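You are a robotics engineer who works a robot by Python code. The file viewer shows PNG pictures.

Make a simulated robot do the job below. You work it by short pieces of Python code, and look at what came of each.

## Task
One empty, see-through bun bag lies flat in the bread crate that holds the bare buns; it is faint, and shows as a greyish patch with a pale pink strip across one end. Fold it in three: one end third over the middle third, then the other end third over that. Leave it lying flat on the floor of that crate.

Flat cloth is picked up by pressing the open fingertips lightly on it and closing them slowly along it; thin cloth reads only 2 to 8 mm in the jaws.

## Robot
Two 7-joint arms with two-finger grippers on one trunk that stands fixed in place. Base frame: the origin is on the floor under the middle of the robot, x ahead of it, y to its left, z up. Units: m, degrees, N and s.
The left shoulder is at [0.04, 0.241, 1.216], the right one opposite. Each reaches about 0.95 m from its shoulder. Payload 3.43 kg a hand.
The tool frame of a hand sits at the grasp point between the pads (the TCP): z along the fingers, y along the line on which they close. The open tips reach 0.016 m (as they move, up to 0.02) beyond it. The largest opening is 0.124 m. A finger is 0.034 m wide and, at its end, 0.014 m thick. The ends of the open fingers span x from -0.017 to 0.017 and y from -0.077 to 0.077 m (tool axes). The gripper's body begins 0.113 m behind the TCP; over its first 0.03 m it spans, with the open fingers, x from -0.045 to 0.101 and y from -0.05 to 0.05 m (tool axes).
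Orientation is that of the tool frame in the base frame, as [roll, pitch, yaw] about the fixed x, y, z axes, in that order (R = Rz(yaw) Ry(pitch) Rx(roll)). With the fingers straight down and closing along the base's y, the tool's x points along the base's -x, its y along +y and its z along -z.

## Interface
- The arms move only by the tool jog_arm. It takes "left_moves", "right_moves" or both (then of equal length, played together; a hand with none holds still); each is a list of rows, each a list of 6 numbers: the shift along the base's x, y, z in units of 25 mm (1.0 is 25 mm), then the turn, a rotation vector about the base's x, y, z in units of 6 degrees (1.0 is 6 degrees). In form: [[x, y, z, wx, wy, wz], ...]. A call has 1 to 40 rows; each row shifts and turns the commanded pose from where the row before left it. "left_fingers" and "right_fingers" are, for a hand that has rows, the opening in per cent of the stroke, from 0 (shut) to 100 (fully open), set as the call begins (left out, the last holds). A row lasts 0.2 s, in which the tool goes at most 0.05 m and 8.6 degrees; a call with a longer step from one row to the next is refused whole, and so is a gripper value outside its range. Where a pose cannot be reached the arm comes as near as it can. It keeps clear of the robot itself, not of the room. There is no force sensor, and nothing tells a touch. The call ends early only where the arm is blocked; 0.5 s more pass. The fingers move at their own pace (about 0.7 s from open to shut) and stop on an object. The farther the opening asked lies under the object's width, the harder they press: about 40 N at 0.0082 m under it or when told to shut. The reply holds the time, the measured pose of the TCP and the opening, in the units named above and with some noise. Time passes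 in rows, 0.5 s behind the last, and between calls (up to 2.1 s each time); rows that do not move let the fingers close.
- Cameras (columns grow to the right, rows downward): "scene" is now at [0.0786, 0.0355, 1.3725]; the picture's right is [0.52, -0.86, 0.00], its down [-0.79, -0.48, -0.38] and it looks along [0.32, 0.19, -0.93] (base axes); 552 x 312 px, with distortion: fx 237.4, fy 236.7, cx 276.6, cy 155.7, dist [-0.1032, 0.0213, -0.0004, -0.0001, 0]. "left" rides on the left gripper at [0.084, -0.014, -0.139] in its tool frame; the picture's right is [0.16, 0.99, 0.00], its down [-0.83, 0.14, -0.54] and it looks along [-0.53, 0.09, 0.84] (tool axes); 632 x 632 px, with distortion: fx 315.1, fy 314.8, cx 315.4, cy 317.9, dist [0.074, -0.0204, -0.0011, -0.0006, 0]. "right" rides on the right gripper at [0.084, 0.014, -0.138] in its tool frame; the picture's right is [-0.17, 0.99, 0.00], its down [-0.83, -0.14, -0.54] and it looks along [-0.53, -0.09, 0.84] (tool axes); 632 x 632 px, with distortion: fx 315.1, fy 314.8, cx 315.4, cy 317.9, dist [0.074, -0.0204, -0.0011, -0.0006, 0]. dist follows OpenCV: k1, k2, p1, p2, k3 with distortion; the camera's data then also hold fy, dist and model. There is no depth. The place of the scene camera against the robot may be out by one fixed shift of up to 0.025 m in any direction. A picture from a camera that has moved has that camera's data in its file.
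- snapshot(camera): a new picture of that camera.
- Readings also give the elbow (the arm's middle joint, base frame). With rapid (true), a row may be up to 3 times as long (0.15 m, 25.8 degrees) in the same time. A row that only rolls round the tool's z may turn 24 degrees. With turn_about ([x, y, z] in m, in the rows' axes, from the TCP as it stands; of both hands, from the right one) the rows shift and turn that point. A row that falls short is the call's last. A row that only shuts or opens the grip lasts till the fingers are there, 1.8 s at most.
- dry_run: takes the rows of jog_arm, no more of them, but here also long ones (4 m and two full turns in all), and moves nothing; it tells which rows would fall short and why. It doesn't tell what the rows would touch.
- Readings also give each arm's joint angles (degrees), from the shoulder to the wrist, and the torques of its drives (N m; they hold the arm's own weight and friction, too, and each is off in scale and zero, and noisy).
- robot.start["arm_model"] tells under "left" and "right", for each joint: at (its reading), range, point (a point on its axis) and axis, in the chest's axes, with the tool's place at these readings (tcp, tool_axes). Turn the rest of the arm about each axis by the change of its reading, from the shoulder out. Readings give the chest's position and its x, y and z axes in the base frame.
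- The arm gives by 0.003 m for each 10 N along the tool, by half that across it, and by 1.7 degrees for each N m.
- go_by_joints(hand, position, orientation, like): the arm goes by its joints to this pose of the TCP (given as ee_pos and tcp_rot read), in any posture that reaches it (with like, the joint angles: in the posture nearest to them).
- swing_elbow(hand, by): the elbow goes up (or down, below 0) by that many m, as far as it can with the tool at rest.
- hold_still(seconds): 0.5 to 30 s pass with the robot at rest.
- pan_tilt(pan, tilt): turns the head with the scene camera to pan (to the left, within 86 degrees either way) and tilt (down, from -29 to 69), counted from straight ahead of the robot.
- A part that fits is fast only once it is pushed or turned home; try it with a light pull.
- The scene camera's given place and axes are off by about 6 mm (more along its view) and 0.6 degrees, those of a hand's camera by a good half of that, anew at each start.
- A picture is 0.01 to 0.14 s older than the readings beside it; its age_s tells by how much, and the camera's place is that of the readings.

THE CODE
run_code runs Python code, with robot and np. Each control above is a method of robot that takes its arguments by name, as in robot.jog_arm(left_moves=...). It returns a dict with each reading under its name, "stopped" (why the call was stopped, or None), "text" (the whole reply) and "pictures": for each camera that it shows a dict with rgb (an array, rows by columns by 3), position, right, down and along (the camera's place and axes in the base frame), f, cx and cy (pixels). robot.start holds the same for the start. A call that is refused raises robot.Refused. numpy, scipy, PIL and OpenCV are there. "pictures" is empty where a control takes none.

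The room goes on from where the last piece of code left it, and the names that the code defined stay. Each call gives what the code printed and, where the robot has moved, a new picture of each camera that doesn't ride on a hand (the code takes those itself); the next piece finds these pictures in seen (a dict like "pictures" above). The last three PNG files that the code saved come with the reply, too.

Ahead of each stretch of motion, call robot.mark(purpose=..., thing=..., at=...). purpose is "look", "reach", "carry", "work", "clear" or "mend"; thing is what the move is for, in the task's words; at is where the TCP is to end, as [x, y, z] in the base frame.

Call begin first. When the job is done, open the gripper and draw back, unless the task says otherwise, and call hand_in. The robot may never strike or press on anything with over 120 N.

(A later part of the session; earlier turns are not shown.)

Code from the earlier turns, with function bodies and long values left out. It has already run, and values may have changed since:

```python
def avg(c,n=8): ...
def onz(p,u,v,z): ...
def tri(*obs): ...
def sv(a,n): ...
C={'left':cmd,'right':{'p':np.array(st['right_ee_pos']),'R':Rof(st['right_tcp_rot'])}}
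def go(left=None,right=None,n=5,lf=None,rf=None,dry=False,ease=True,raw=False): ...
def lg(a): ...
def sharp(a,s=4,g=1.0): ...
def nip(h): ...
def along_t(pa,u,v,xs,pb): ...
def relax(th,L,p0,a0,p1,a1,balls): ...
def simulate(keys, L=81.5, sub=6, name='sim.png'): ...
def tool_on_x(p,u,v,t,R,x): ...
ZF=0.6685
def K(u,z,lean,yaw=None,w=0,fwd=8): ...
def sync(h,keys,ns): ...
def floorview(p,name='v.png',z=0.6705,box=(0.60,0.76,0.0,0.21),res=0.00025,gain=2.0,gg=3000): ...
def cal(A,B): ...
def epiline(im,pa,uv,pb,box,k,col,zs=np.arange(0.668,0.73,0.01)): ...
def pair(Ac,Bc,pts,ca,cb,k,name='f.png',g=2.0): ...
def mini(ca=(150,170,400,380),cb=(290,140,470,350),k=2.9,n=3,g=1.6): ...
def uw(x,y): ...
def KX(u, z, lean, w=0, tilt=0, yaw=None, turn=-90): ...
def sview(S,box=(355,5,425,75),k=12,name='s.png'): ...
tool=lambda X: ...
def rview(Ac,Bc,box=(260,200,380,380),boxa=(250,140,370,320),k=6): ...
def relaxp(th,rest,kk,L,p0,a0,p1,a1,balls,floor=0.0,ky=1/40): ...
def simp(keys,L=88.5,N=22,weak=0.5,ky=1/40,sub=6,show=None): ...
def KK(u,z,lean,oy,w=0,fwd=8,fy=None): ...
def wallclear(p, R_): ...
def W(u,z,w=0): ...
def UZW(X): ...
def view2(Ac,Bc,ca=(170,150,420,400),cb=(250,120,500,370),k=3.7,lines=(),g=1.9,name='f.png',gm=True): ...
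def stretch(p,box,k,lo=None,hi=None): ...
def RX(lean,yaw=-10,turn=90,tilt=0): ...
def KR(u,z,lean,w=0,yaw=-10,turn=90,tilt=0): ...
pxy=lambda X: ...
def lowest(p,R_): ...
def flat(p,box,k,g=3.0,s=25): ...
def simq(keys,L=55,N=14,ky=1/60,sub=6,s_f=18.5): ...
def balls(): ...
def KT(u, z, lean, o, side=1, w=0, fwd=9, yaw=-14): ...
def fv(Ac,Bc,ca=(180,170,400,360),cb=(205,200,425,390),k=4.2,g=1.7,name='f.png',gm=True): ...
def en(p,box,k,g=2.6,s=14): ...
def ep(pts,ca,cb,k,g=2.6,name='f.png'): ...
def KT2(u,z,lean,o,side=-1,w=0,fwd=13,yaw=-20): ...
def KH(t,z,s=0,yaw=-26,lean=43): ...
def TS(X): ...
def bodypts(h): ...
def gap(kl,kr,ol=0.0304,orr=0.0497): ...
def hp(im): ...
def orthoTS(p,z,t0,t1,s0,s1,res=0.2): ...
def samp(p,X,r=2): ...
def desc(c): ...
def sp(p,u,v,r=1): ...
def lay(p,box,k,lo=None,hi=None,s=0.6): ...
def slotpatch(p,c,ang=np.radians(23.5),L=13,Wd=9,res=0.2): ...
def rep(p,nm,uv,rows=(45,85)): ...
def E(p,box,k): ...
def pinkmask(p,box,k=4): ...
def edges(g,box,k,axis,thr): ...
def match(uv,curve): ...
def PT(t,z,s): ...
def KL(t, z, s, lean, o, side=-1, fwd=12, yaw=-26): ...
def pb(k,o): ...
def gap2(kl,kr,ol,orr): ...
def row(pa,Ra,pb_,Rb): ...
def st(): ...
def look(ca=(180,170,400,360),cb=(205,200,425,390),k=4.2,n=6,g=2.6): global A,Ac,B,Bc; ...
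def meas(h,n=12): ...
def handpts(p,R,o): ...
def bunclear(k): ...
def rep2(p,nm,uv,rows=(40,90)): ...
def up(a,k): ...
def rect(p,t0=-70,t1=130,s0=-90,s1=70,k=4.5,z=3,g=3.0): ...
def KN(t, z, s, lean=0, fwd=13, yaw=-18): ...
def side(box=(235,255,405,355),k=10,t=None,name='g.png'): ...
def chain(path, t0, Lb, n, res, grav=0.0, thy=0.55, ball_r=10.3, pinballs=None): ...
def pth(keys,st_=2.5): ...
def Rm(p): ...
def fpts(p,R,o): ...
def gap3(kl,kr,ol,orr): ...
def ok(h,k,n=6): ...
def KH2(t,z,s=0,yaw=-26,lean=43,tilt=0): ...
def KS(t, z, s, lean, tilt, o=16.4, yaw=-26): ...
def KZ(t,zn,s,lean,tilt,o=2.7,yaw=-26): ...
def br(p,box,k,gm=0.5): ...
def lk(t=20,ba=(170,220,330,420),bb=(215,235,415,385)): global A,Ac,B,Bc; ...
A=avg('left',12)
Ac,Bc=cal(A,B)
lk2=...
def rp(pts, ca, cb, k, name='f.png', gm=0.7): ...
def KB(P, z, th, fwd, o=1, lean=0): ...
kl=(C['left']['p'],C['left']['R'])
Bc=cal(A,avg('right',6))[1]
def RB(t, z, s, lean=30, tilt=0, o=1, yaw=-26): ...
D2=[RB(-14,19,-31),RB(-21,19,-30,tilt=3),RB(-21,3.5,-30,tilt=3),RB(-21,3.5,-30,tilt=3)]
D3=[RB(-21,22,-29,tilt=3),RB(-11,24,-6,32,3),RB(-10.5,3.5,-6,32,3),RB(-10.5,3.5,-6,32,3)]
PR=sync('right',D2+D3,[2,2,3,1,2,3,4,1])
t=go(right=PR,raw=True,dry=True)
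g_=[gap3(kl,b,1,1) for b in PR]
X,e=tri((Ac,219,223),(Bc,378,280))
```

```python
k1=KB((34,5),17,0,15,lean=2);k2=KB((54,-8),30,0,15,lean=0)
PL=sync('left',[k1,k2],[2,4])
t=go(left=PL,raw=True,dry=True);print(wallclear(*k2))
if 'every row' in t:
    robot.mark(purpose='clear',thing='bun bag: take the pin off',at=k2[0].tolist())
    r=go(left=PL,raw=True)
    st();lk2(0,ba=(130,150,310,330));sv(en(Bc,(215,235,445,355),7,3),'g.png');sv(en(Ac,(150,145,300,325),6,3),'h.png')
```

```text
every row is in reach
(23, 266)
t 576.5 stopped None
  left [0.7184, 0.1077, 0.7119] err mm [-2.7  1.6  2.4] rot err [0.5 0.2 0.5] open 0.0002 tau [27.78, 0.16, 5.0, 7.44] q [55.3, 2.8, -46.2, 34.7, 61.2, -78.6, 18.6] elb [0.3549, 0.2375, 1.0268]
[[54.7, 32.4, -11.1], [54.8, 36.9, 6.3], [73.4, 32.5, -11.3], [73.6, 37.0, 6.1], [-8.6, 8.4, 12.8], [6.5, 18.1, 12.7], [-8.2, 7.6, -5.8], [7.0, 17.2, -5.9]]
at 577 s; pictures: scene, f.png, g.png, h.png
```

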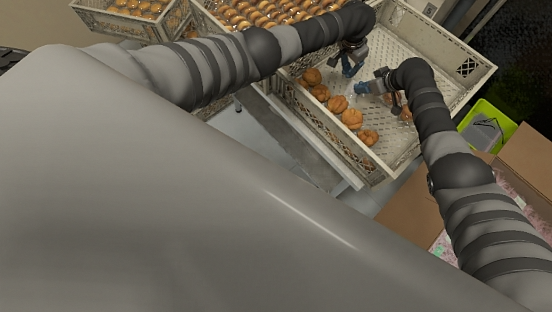

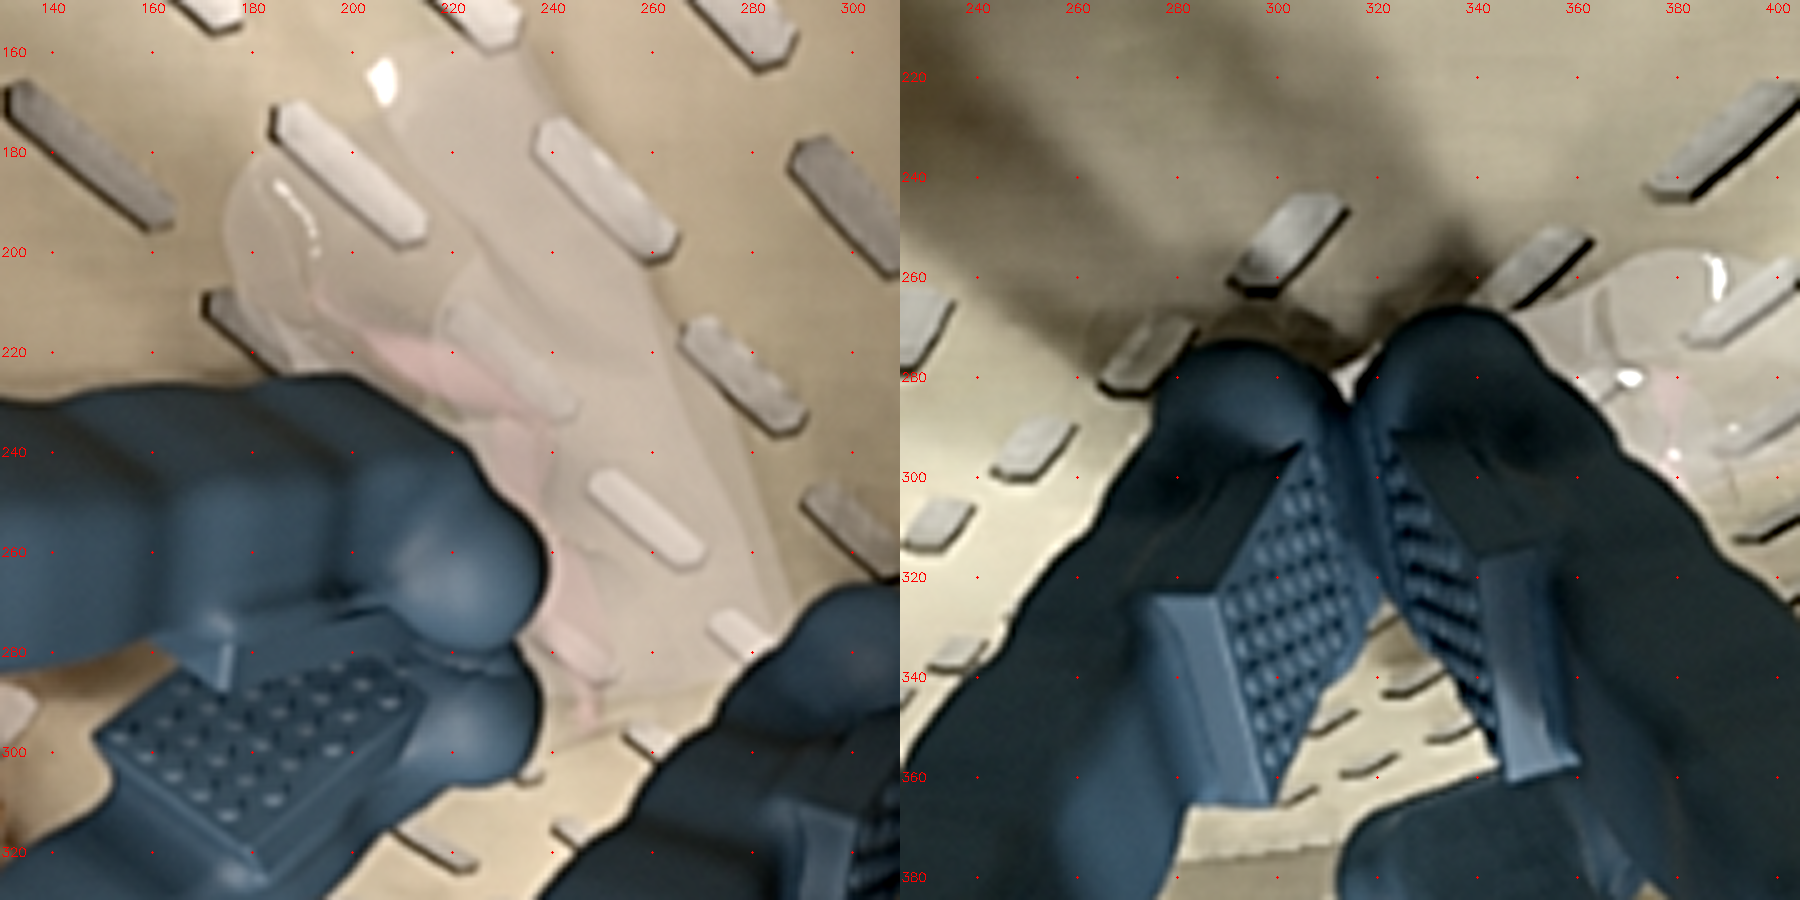

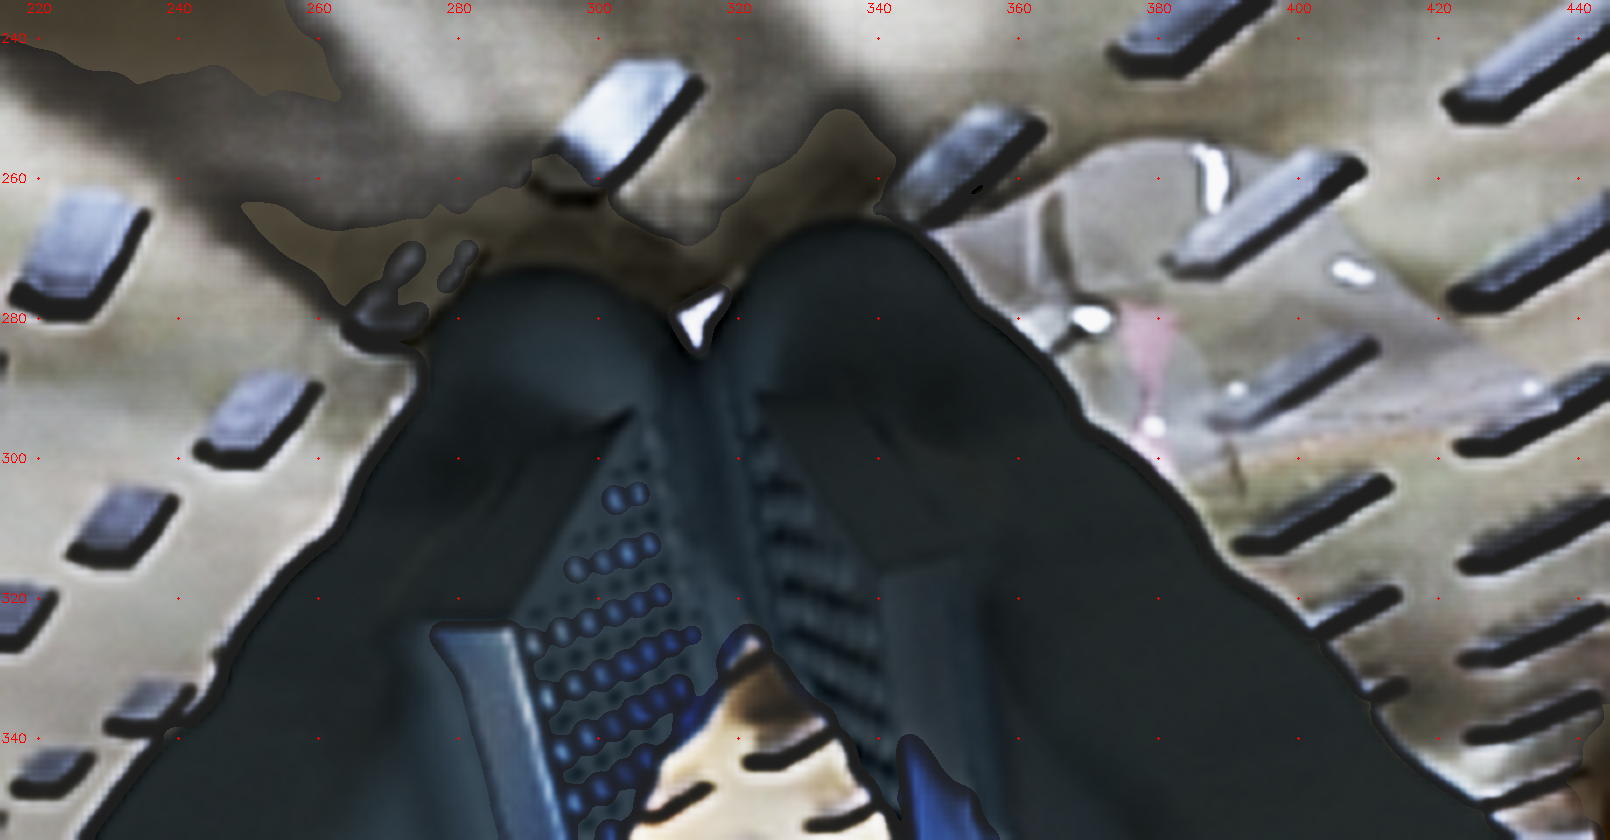

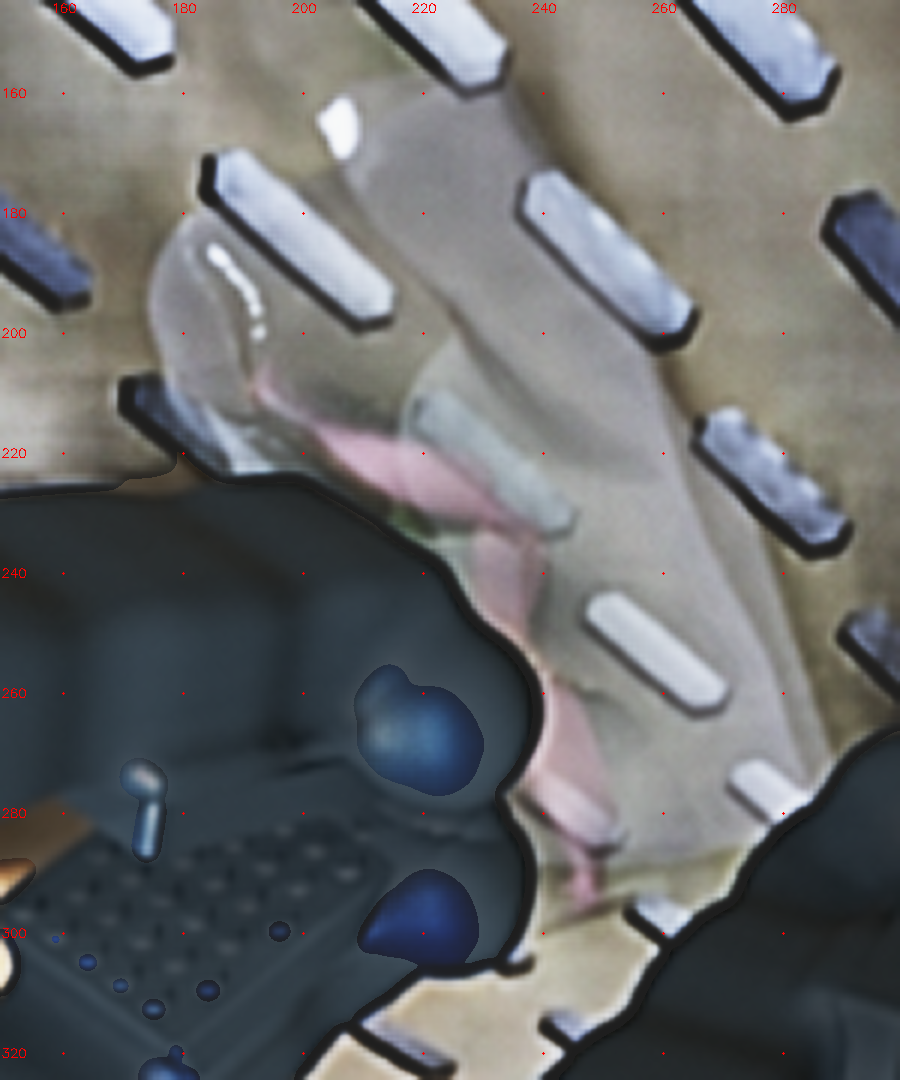

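```python
kl=(C['left']['p'],C['left']['R'])
for t_,s_,ln in [(3,2,34),(3,2,38),(14,-1,38),(14,-1,42),(18,-1,42)]:
    k=RB(t_,3.5,s_,ln,0);print(t_,s_,ln,ok('right',k,8),gap3(kl,k,1,1),bunclear(k))
ks=[RB(-10,20,-6,32,2),RB(3,42,2,35,0)]
PR=sync('right',ks,[2,4])
t=go(right=PR,raw=True,dry=True)
if 'every row' in t:
    robot.mark(purpose='work',thing='bun bag: crease the far end of the second fold',at=RB(3,3.5,2,36,0)[0].tolist())
    r=go(right=PR,raw=True)
    st();lk2(0,ba=(130,150,310,330));sv(en(Bc,(235,185,435,315),7,3),'g.png');sv(en(Ac,(150,145,300,325),6,3),'h.png')
```

```text
3 2 34 True (21.3, 28.5) [35, 33]
3 2 38 True (21.8, 37.8) [29, 25]
14 -1 38 False (11.6, 27.4) [28, 33]
14 -1 42 False (11.9, 36.7) [21, 27]
18 -1 42 False (8.6, 33.1) [21, 29]
every row is in reach
t 578.4 stopped None
  right [0.7069, 0.0482, 0.7234] err mm [-0.6  0.7  0.4] rot err [ 0.1 -0.2 -0. ] open 0.0 tau [24.61, -4.1, 3.03, 7.29] q [52.3, -4.7, -37.9, 30.9, 71.8, -63.8, -34.9] elb [0.3425, -0.1912, 1.0152]
[[54.8, 32.4, -11.1], [54.9, 36.9, 6.2], [73.5, 32.5, -11.3], [73.7, 37.0, 6.1], [3.4, 42.4, 20.3], [18.1, 52.8, 20.3], [3.4, 42.3, 1.7], [18.1, 52.7, 1.7]]
at 578 s; pictures: scene, f.png, g.png, h.png
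```

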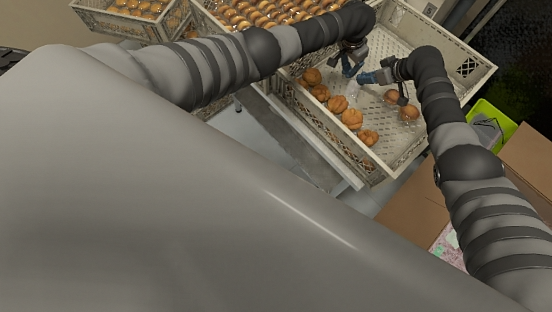

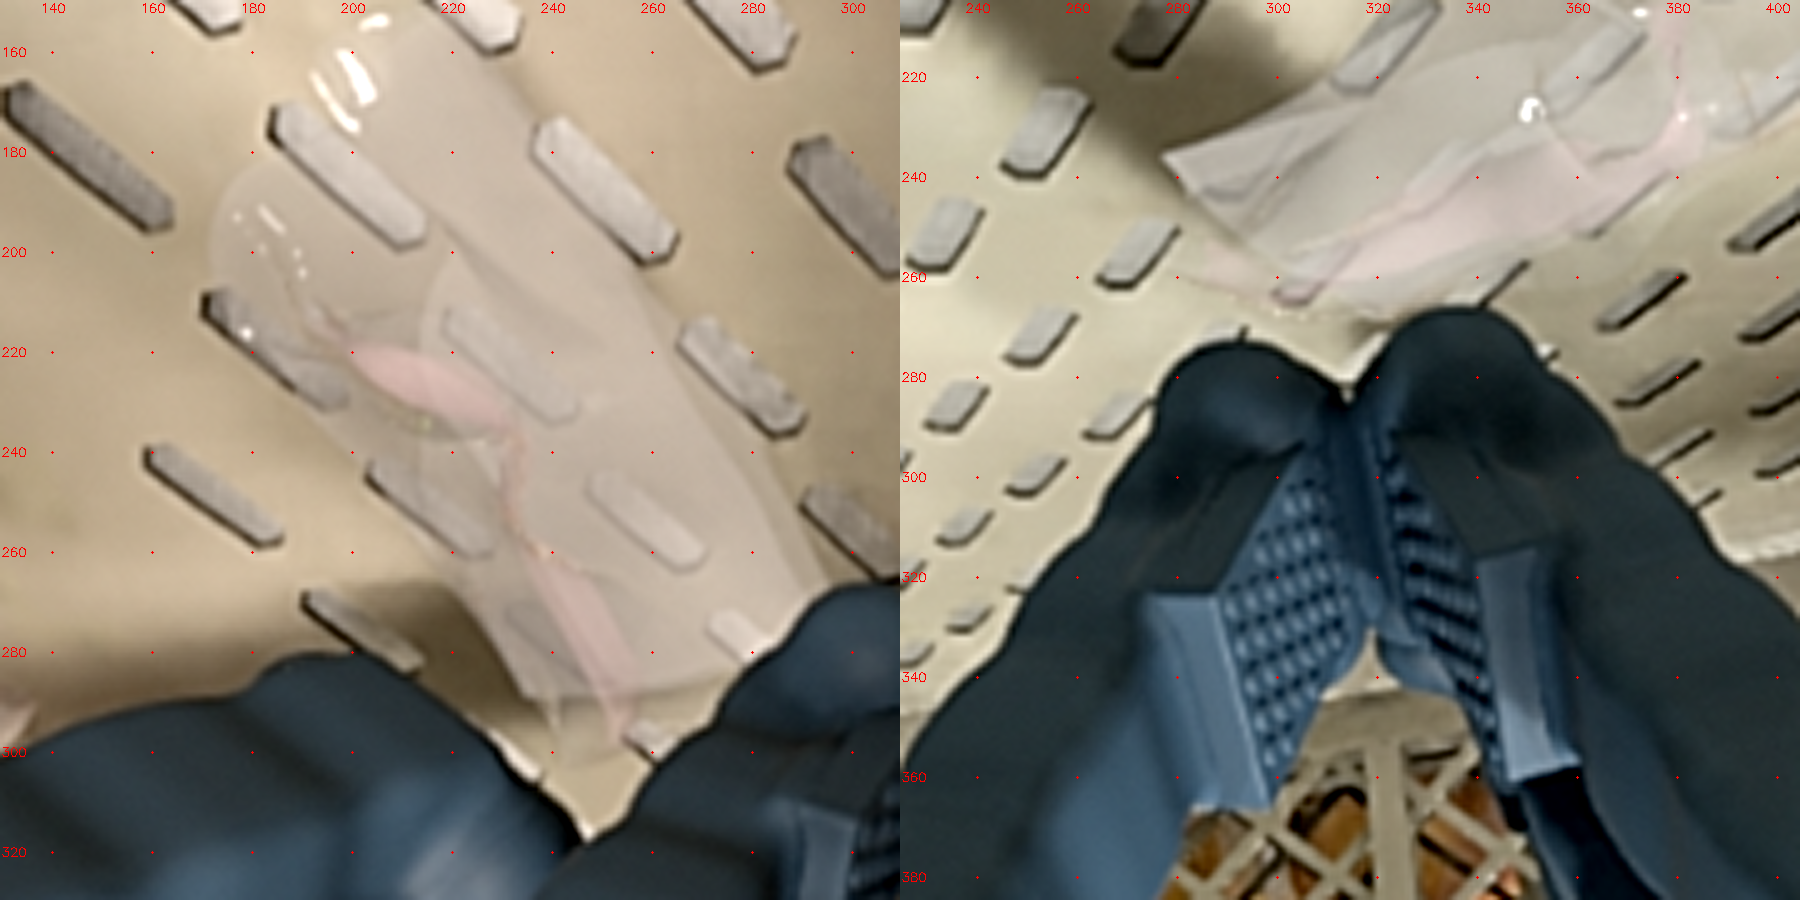

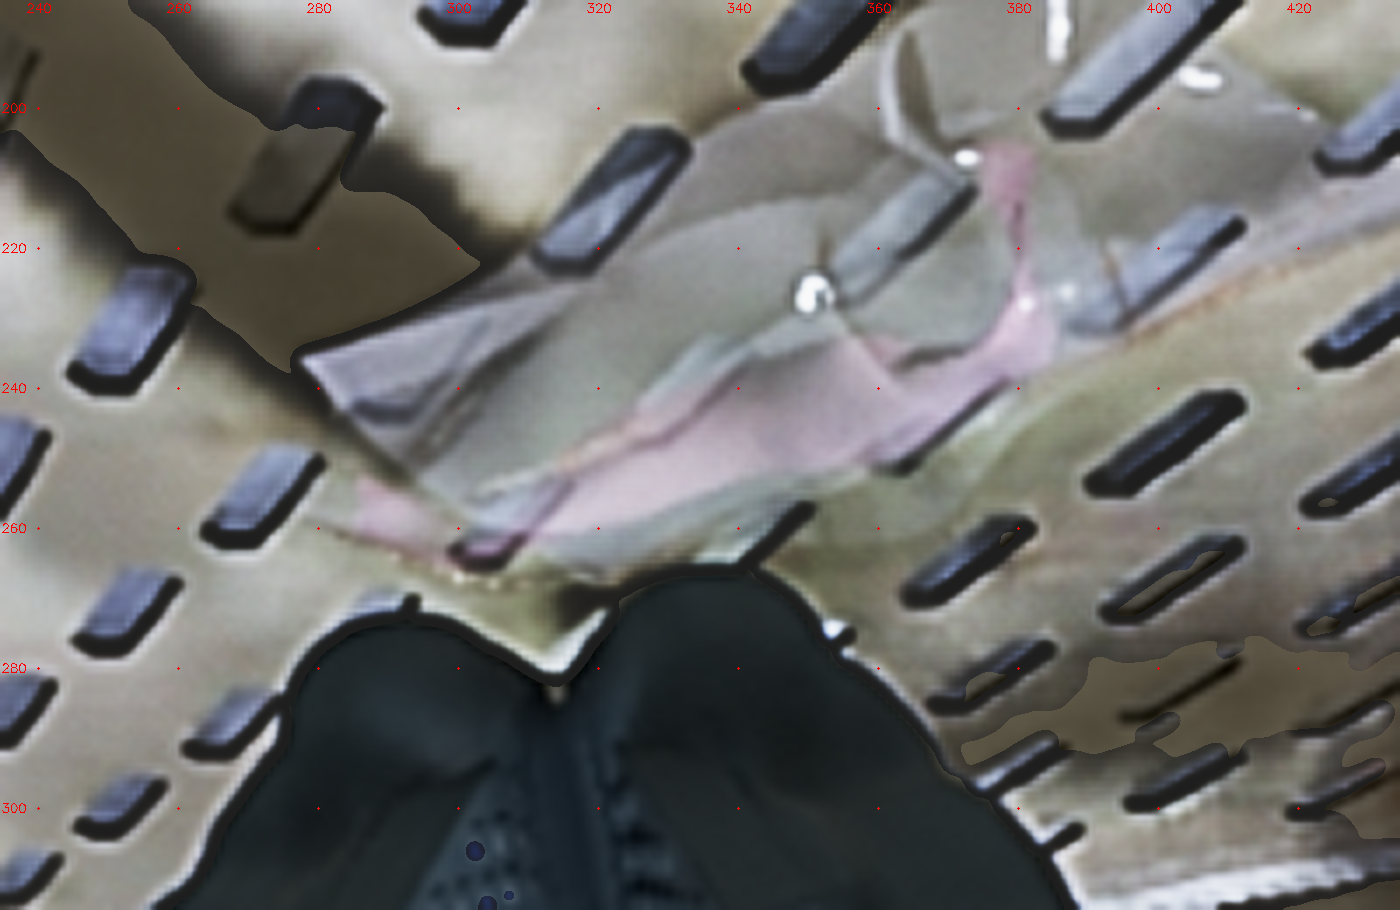

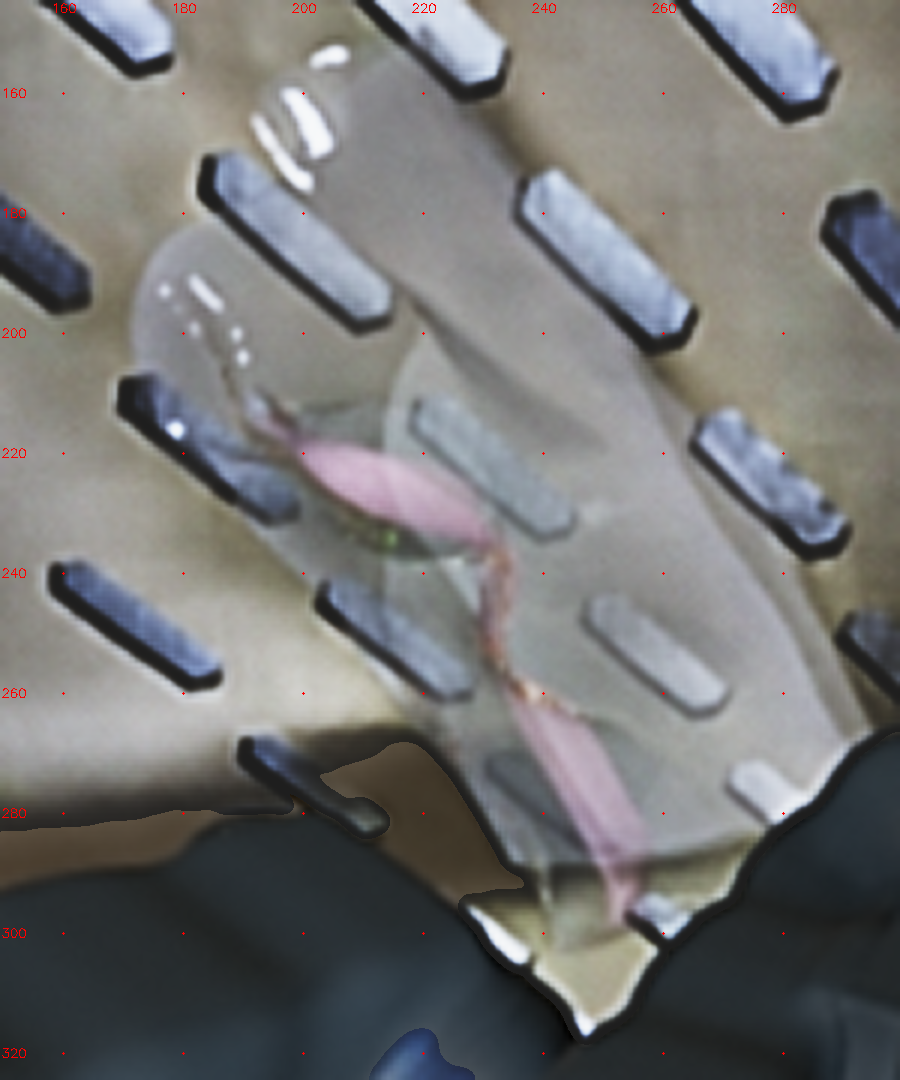

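```python
rp([(287,257),(278,258),(277,235),(302,266),(322,254),(350,245),(380,232),(370,260),(350,262),(380,207)],(160,180,290,315),(270,185,400,285),7)
for a,b in [((254,296),(287,257)),((242,302),(278,258)),((235,289),(277,235)),((192,211),(378,207))]:
    X,e=tri((Ac,*a),(Bc,*b));print(a,b,TS(X),e)
sv(en(Bc,(370,175,470,255),10,3),'g.png')
```

```text
(254, 296) (287, 257) [23.4  6.3 27.4] [array([ 0., -0.]), array([-0.,  0.])]
(242, 302) (278, 258) [16.6 10.2 31.3] [array([0.2, 0.8]), array([ 0.5, -0.7])]
(235, 289) (277, 235) [ 9.7 -0.5 30. ] [array([-0.1, -0.3]), array([-0.2,  0.3])]
(192, 211) (378, 207) [ -8.3   7.  -27.4] [array([-0.6, -1.3]), array([-1. ,  0.9])]
at 578 s; pictures: f.png, g.png
```

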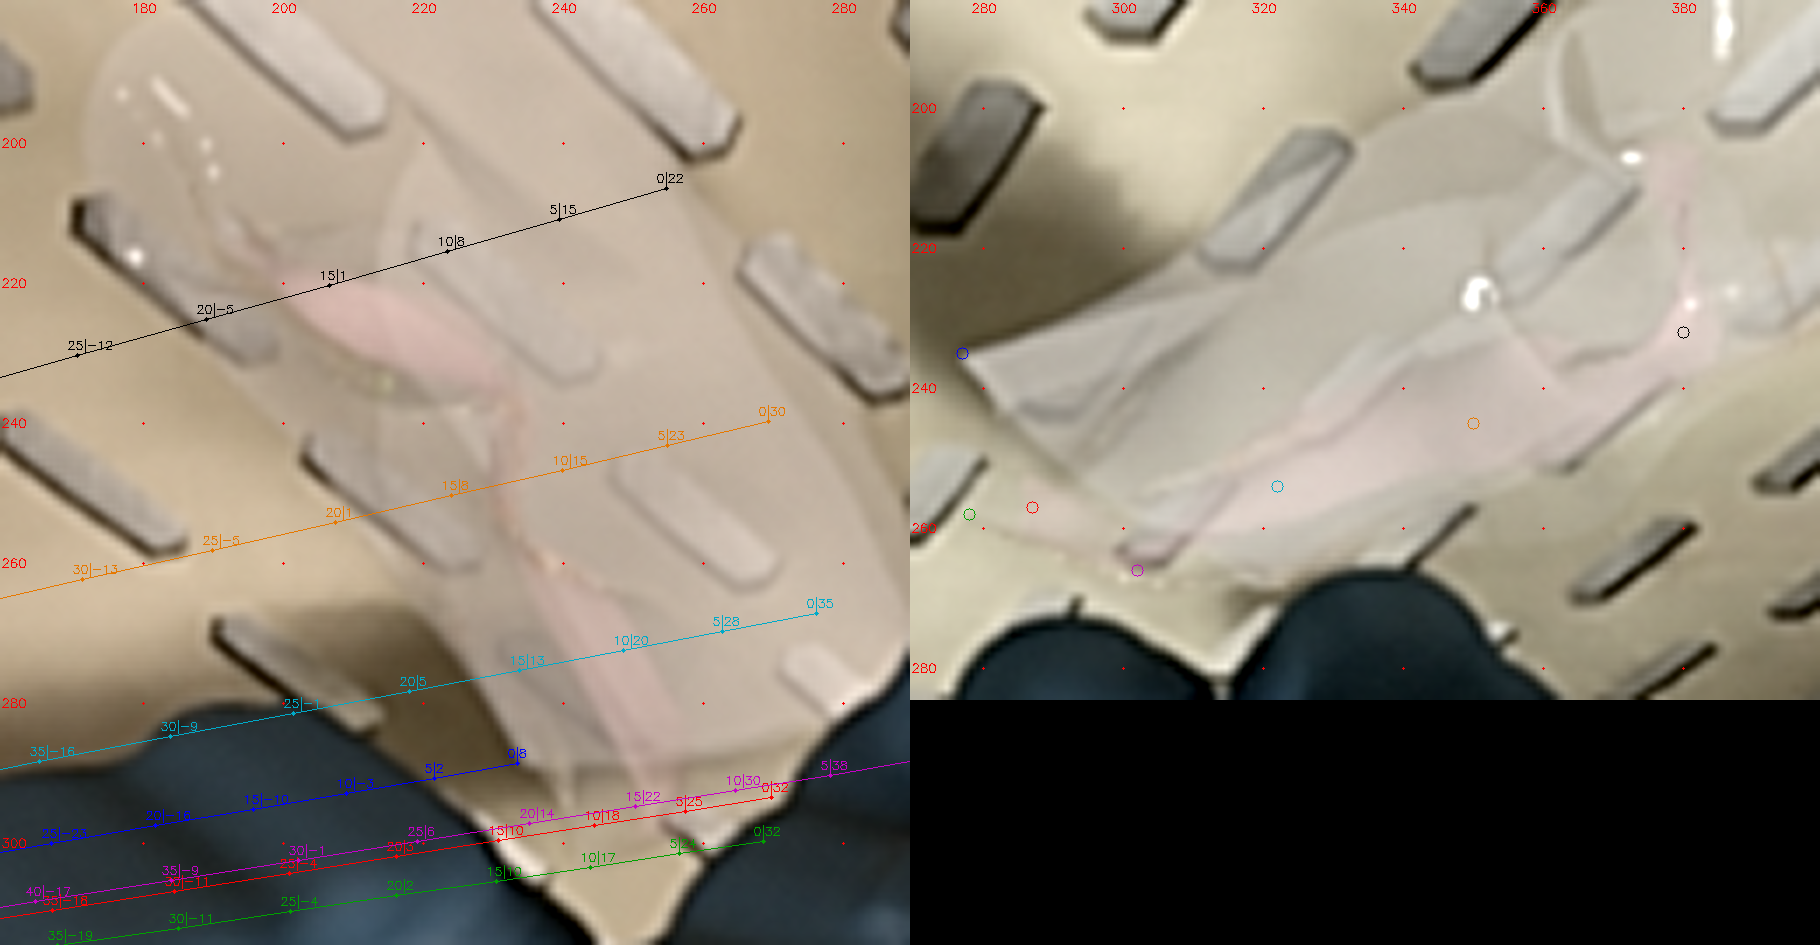

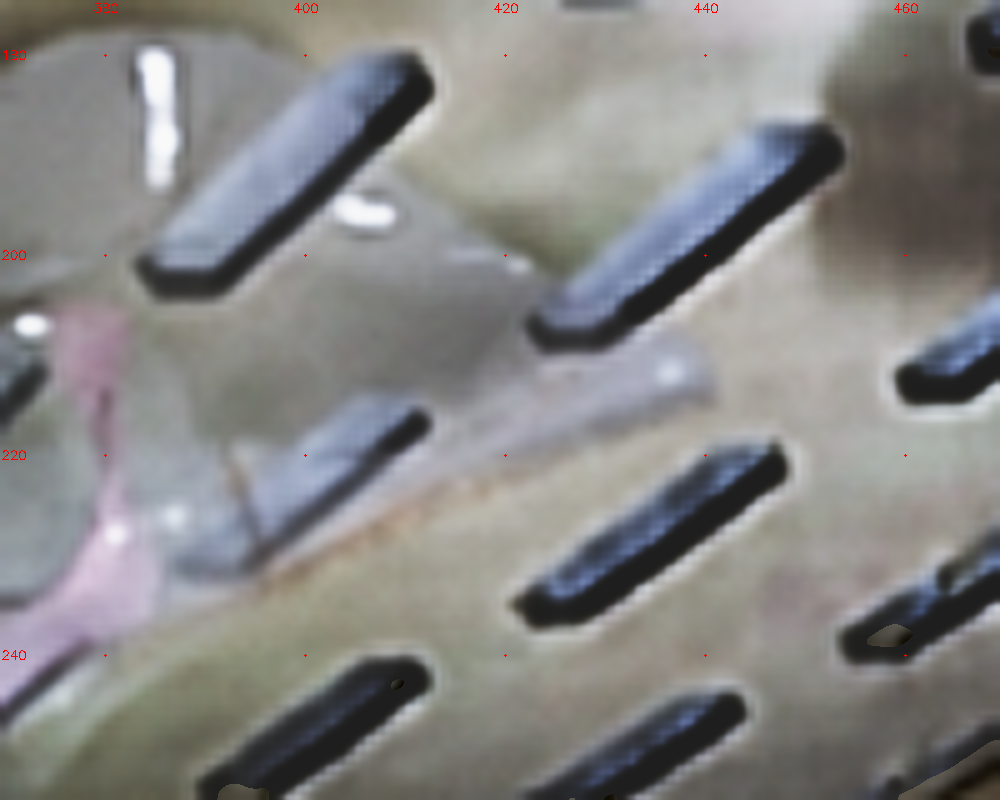

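```python
ks=[RB(4.5,16,3,34,-1,yaw=-30),RB(4.5,3.5,3,34,-1,yaw=-30),RB(4.5,3.5,3,34,-1,yaw=-30),RB(-13,4.5,-1,30,-1,yaw=-38)]
print(pb(ks[1],1),bunclear(ks[1]),bunclear(ks[3]))
PR=sync('right',ks,[3,3,1,5])
t=go(right=PR,raw=True,dry=True);g_=[gap3(kl,b,1,1) for b in PR];print(min(g_))
if 'every row' in t:
    robot.mark(purpose='work',thing='bun bag: crease the far end of the second fold',at=ks[-1][0].tolist())
    r=go(right=PR,raw=True)
    st();lk2(0,ba=(100,150,280,330));sv(en(Bc,(235,225,465,355),7,3),'g.png');sv(rect(Ac,-50,50,-70,50,8,4,g=3),'h.png')
```

```text
[[3.4, 3.2, 22.6], [18.2, 13.3, 23.6], [4.5, 3.5, 3.0], [19.4, 13.6, 4.1]] [35, 38] [49, 57]
right hand would fall short: row 4, 5 (row 4: the arm is stretched; short by 0.004 m and 0.0 degrees; another posture of the arm reaches the last pose)
(15.8, 25.6)
at 578 s; pictures: scene
```

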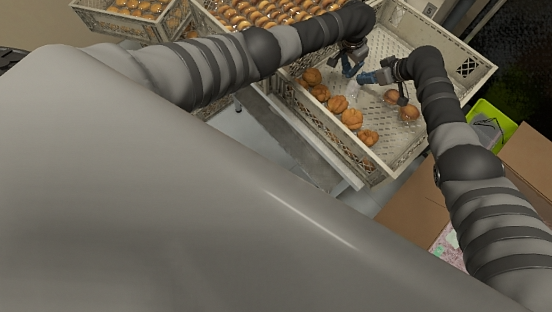

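```python
ks=[RB(7.5,16,3,34,0,yaw=-37),RB(7.5,3.5,3,34,0,yaw=-37),RB(7.5,3.5,3,34,0,yaw=-37),RB(-10,4,-1,30,0,yaw=-45)]
print(pb(ks[1],1),bunclear(ks[1]),bunclear(ks[3]))
PR=sync('right',ks,[3,3,1,5])
t=go(right=PR,raw=True,dry=True);g_=[gap3(kl,b,1,1) for b in PR];print(min(g_))
# lowest corner of the hand camera along the path
print([TS(p+R.apply([0.103,0.036,-0.113])).tolist() for p,R in (PR[5],PR[-1])])
if 'every row' in t:
    robot.mark(purpose='work',thing='bun bag: crease the far end of the second fold',at=ks[-1][0].tolist())
    r=go(right=PR,raw=True)
    st();lk2(0,ba=(100,150,280,330));sv(en(Bc,(235,225,465,355),7,3),'g.png');sv(rect(Ac,-50,50,-70,50,8,4,g=3),'h.png')
```

```text
[[3.8, 3.5, 22.2], [18.4, 13.6, 25.1], [7.5, 3.5, 3.0], [22.1, 13.6, 5.8]] [39, 54] [54, 67]
every row is in reach
(13.6, 19.2)
[[-131.0, 52.1, -50.6], [-136.1, 62.7, -72.2]]
t 581.3 stopped None
  right [0.7002, 0.0381, 0.6885] err mm [1.6 3.2 3.7] rot err [ 0.2 -0.5 -0.2] open 0.0 tau [18.21, -2.39, 2.14, 5.26] q [47.3, -3.9, -43.6, 38.7, 54.6, -59.2, -3.9] elb [0.3217, -0.1958, 0.9841]
[[54.7, 32.7, -11.5], [54.8, 37.2, 5.9], [73.5, 32.8, -11.6], [73.6, 37.3, 5.8], [-12.5, 7.7, 17.2], [2.2, 16.9, 22.2], [-6.4, 7.6, -0.4], [8.3, 16.8, 4.7]]
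at 581 s; pictures: scene, f.png, g.png, h.png
```

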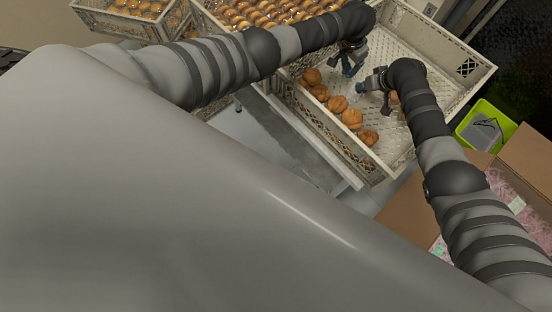

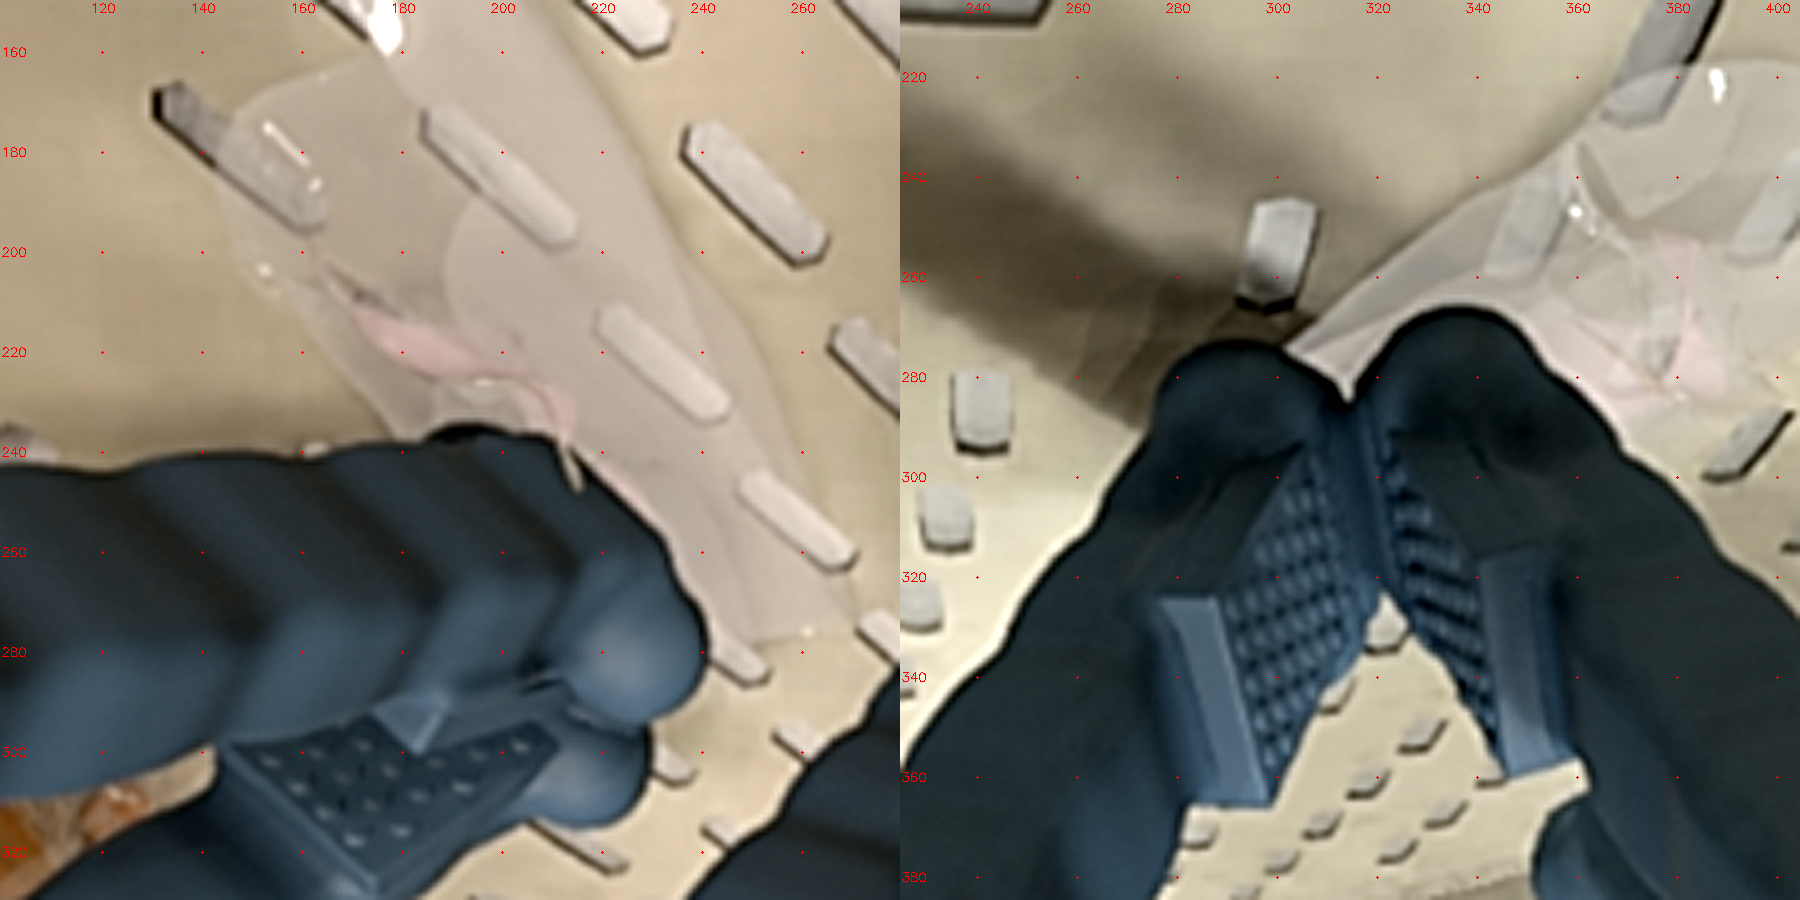

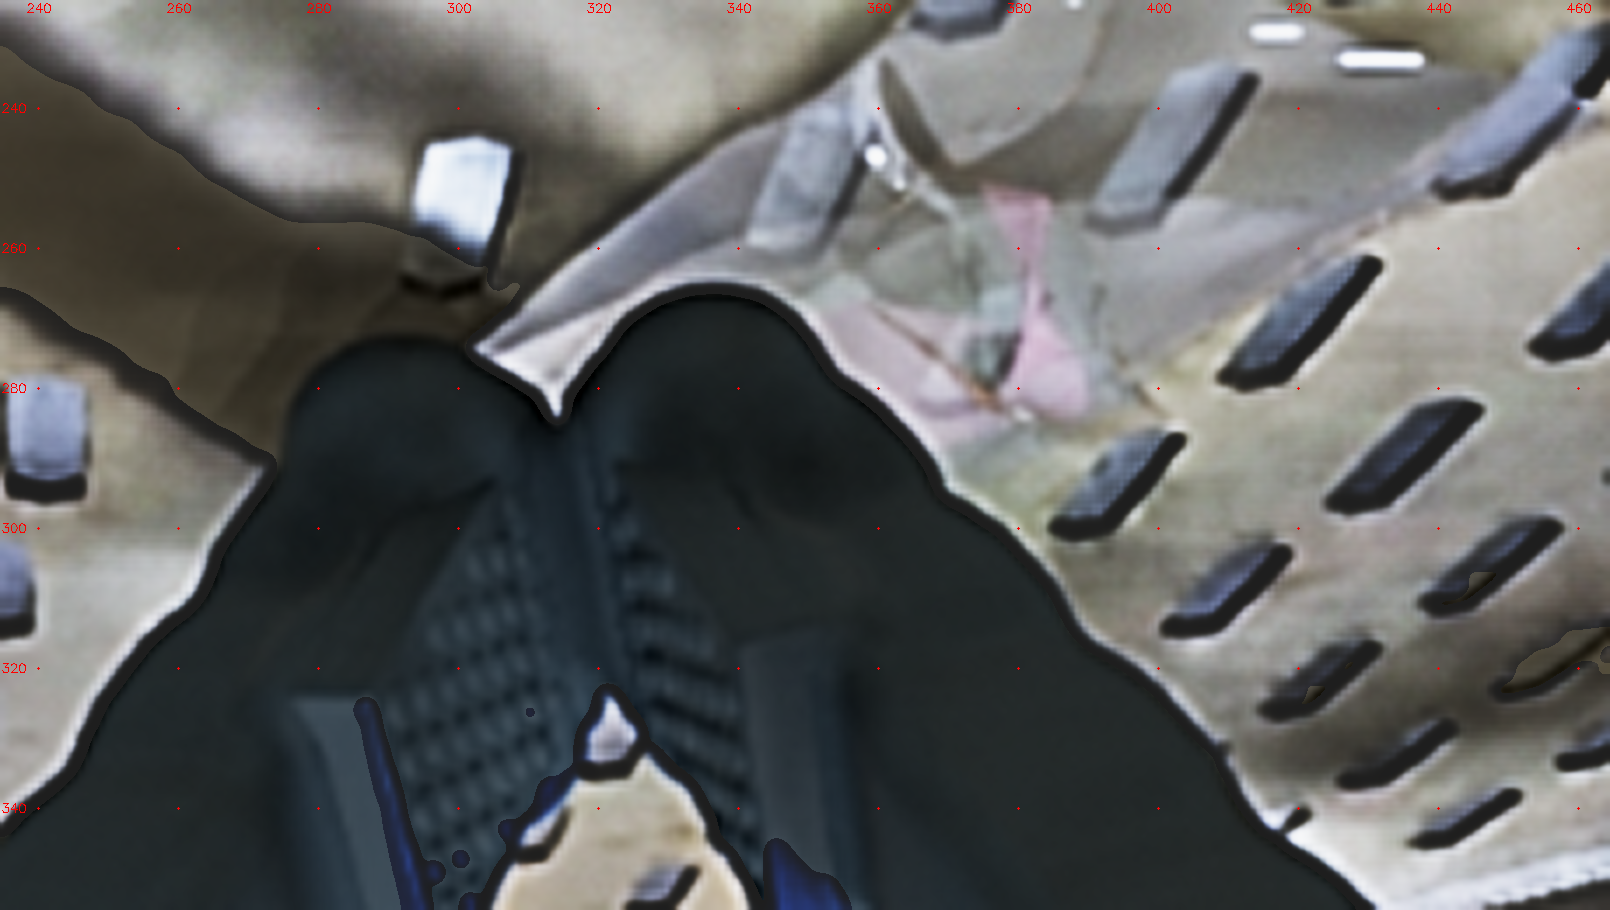

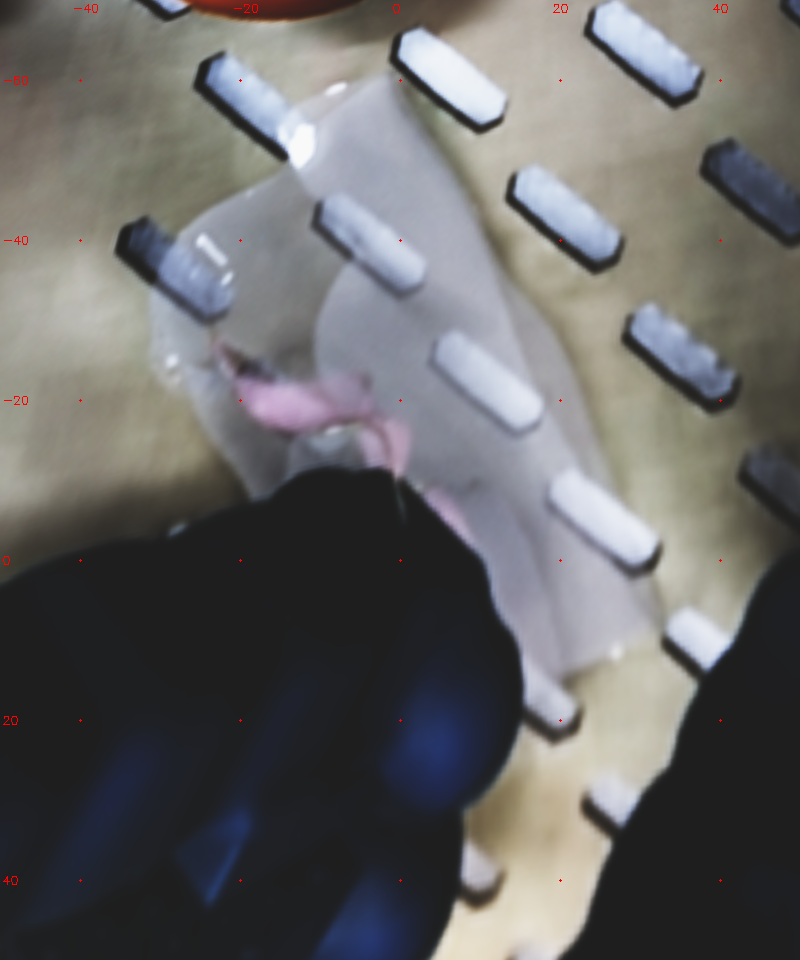

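```python
ks=[RB(-10,17,-1,30,0,yaw=-43),RB(-3,22,-3,32,0,yaw=-30),RB(5,12,-4,32,0,yaw=-28),RB(5.5,3.5,-4,32,0,yaw=-28),RB(5.5,3.5,-4,32,0,yaw=-28),
    RB(4,22,-4,32,0,yaw=-28),RB(-12,29,-17,30,0),RB(-4,13,-19,30,0),RB(-3,3.5,-19,30,0),RB(-3,3.5,-19,30,0)]
PR=sync('right',ks,[2,3,2,2,1,2,3,3,2,1])
t=go(right=PR,raw=True,dry=True);g_=[gap3(kl,b,1,1) for b in PR];print(min(g_))
if 'every row' in t:
    robot.mark(purpose='work',thing='bun bag: press the pink third flat',at=ks[-1][0].tolist())
    r=go(right=PR,raw=True)
    st();lk2(0,ba=(110,140,290,320));sv(en(Bc,(215,225,445,355),7,3),'g.png');sv(rect(Ac,-50,50,-70,50,8,4,g=3),'h.png')
```

```text
right hand would fall short: row 8 (row 8: the arm is stretched; short by 0.004 m and 0.0 degrees; another posture of the arm reaches the last pose)
(15.6, 20.0)
at 581 s; pictures: scene
```

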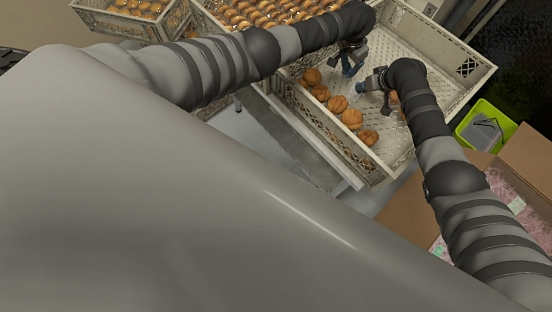

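```python
ks=[RB(-10,17,-1,30,0,yaw=-43),RB(-3,22,-3,31,1,yaw=-34),RB(5,12,-4,31,1,yaw=-33),RB(5.5,3.5,-4,31,1,yaw=-33),RB(5.5,3.5,-4,31,1,yaw=-33),
    RB(4,22,-4,31,1,yaw=-33),RB(-12,29,-17,30,1),RB(-4,13,-19,30,1),RB(-3,3.5,-19,30,1),RB(-3,3.5,-19,30,1)]
PR=sync('right',ks,[2,3,2,2,1,2,3,3,2,1])
t=go(right=PR,raw=True,dry=True);g_=[gap3(kl,b,1,1) for b in PR];print(min(g_))
if 'every row' in t:
    robot.mark(purpose='work',thing='bun bag: press the pink third flat',at=ks[-1][0].tolist())
    r=go(right=PR,raw=True)
    st();lk2(0,ba=(110,140,290,320));sv(en(Bc,(215,225,445,355),7,3),'g.png');sv(rect(Ac,-50,50,-70,50,8,4,g=3),'h.png')
```

```text
every row is in reach
(15.5, 13.8)
t 585.7 stopped None
  right [0.6866, 0.0542, 0.6888] err mm [0.3 1.9 4.4] rot err [ 0.5 -0.1 -0. ] open 0.0 tau [19.5, -3.24, 1.66, 4.11] q [51.7, -6.6, -42.4, 27.9, 68.5, -61.4, -31.9] elb [0.3359, -0.1796, 1.0124]
[[54.6, 32.8, -11.4], [54.7, 37.3, 5.9], [73.5, 32.9, -11.6], [73.6, 37.4, 5.8], [-1.2, 8.1, -0.5], [14.3, 17.2, -0.5], [-1.0, 7.9, -19.1], [14.5, 17.0, -19.0]]
at 586 s; pictures: scene, f.png, g.png, h.png
```

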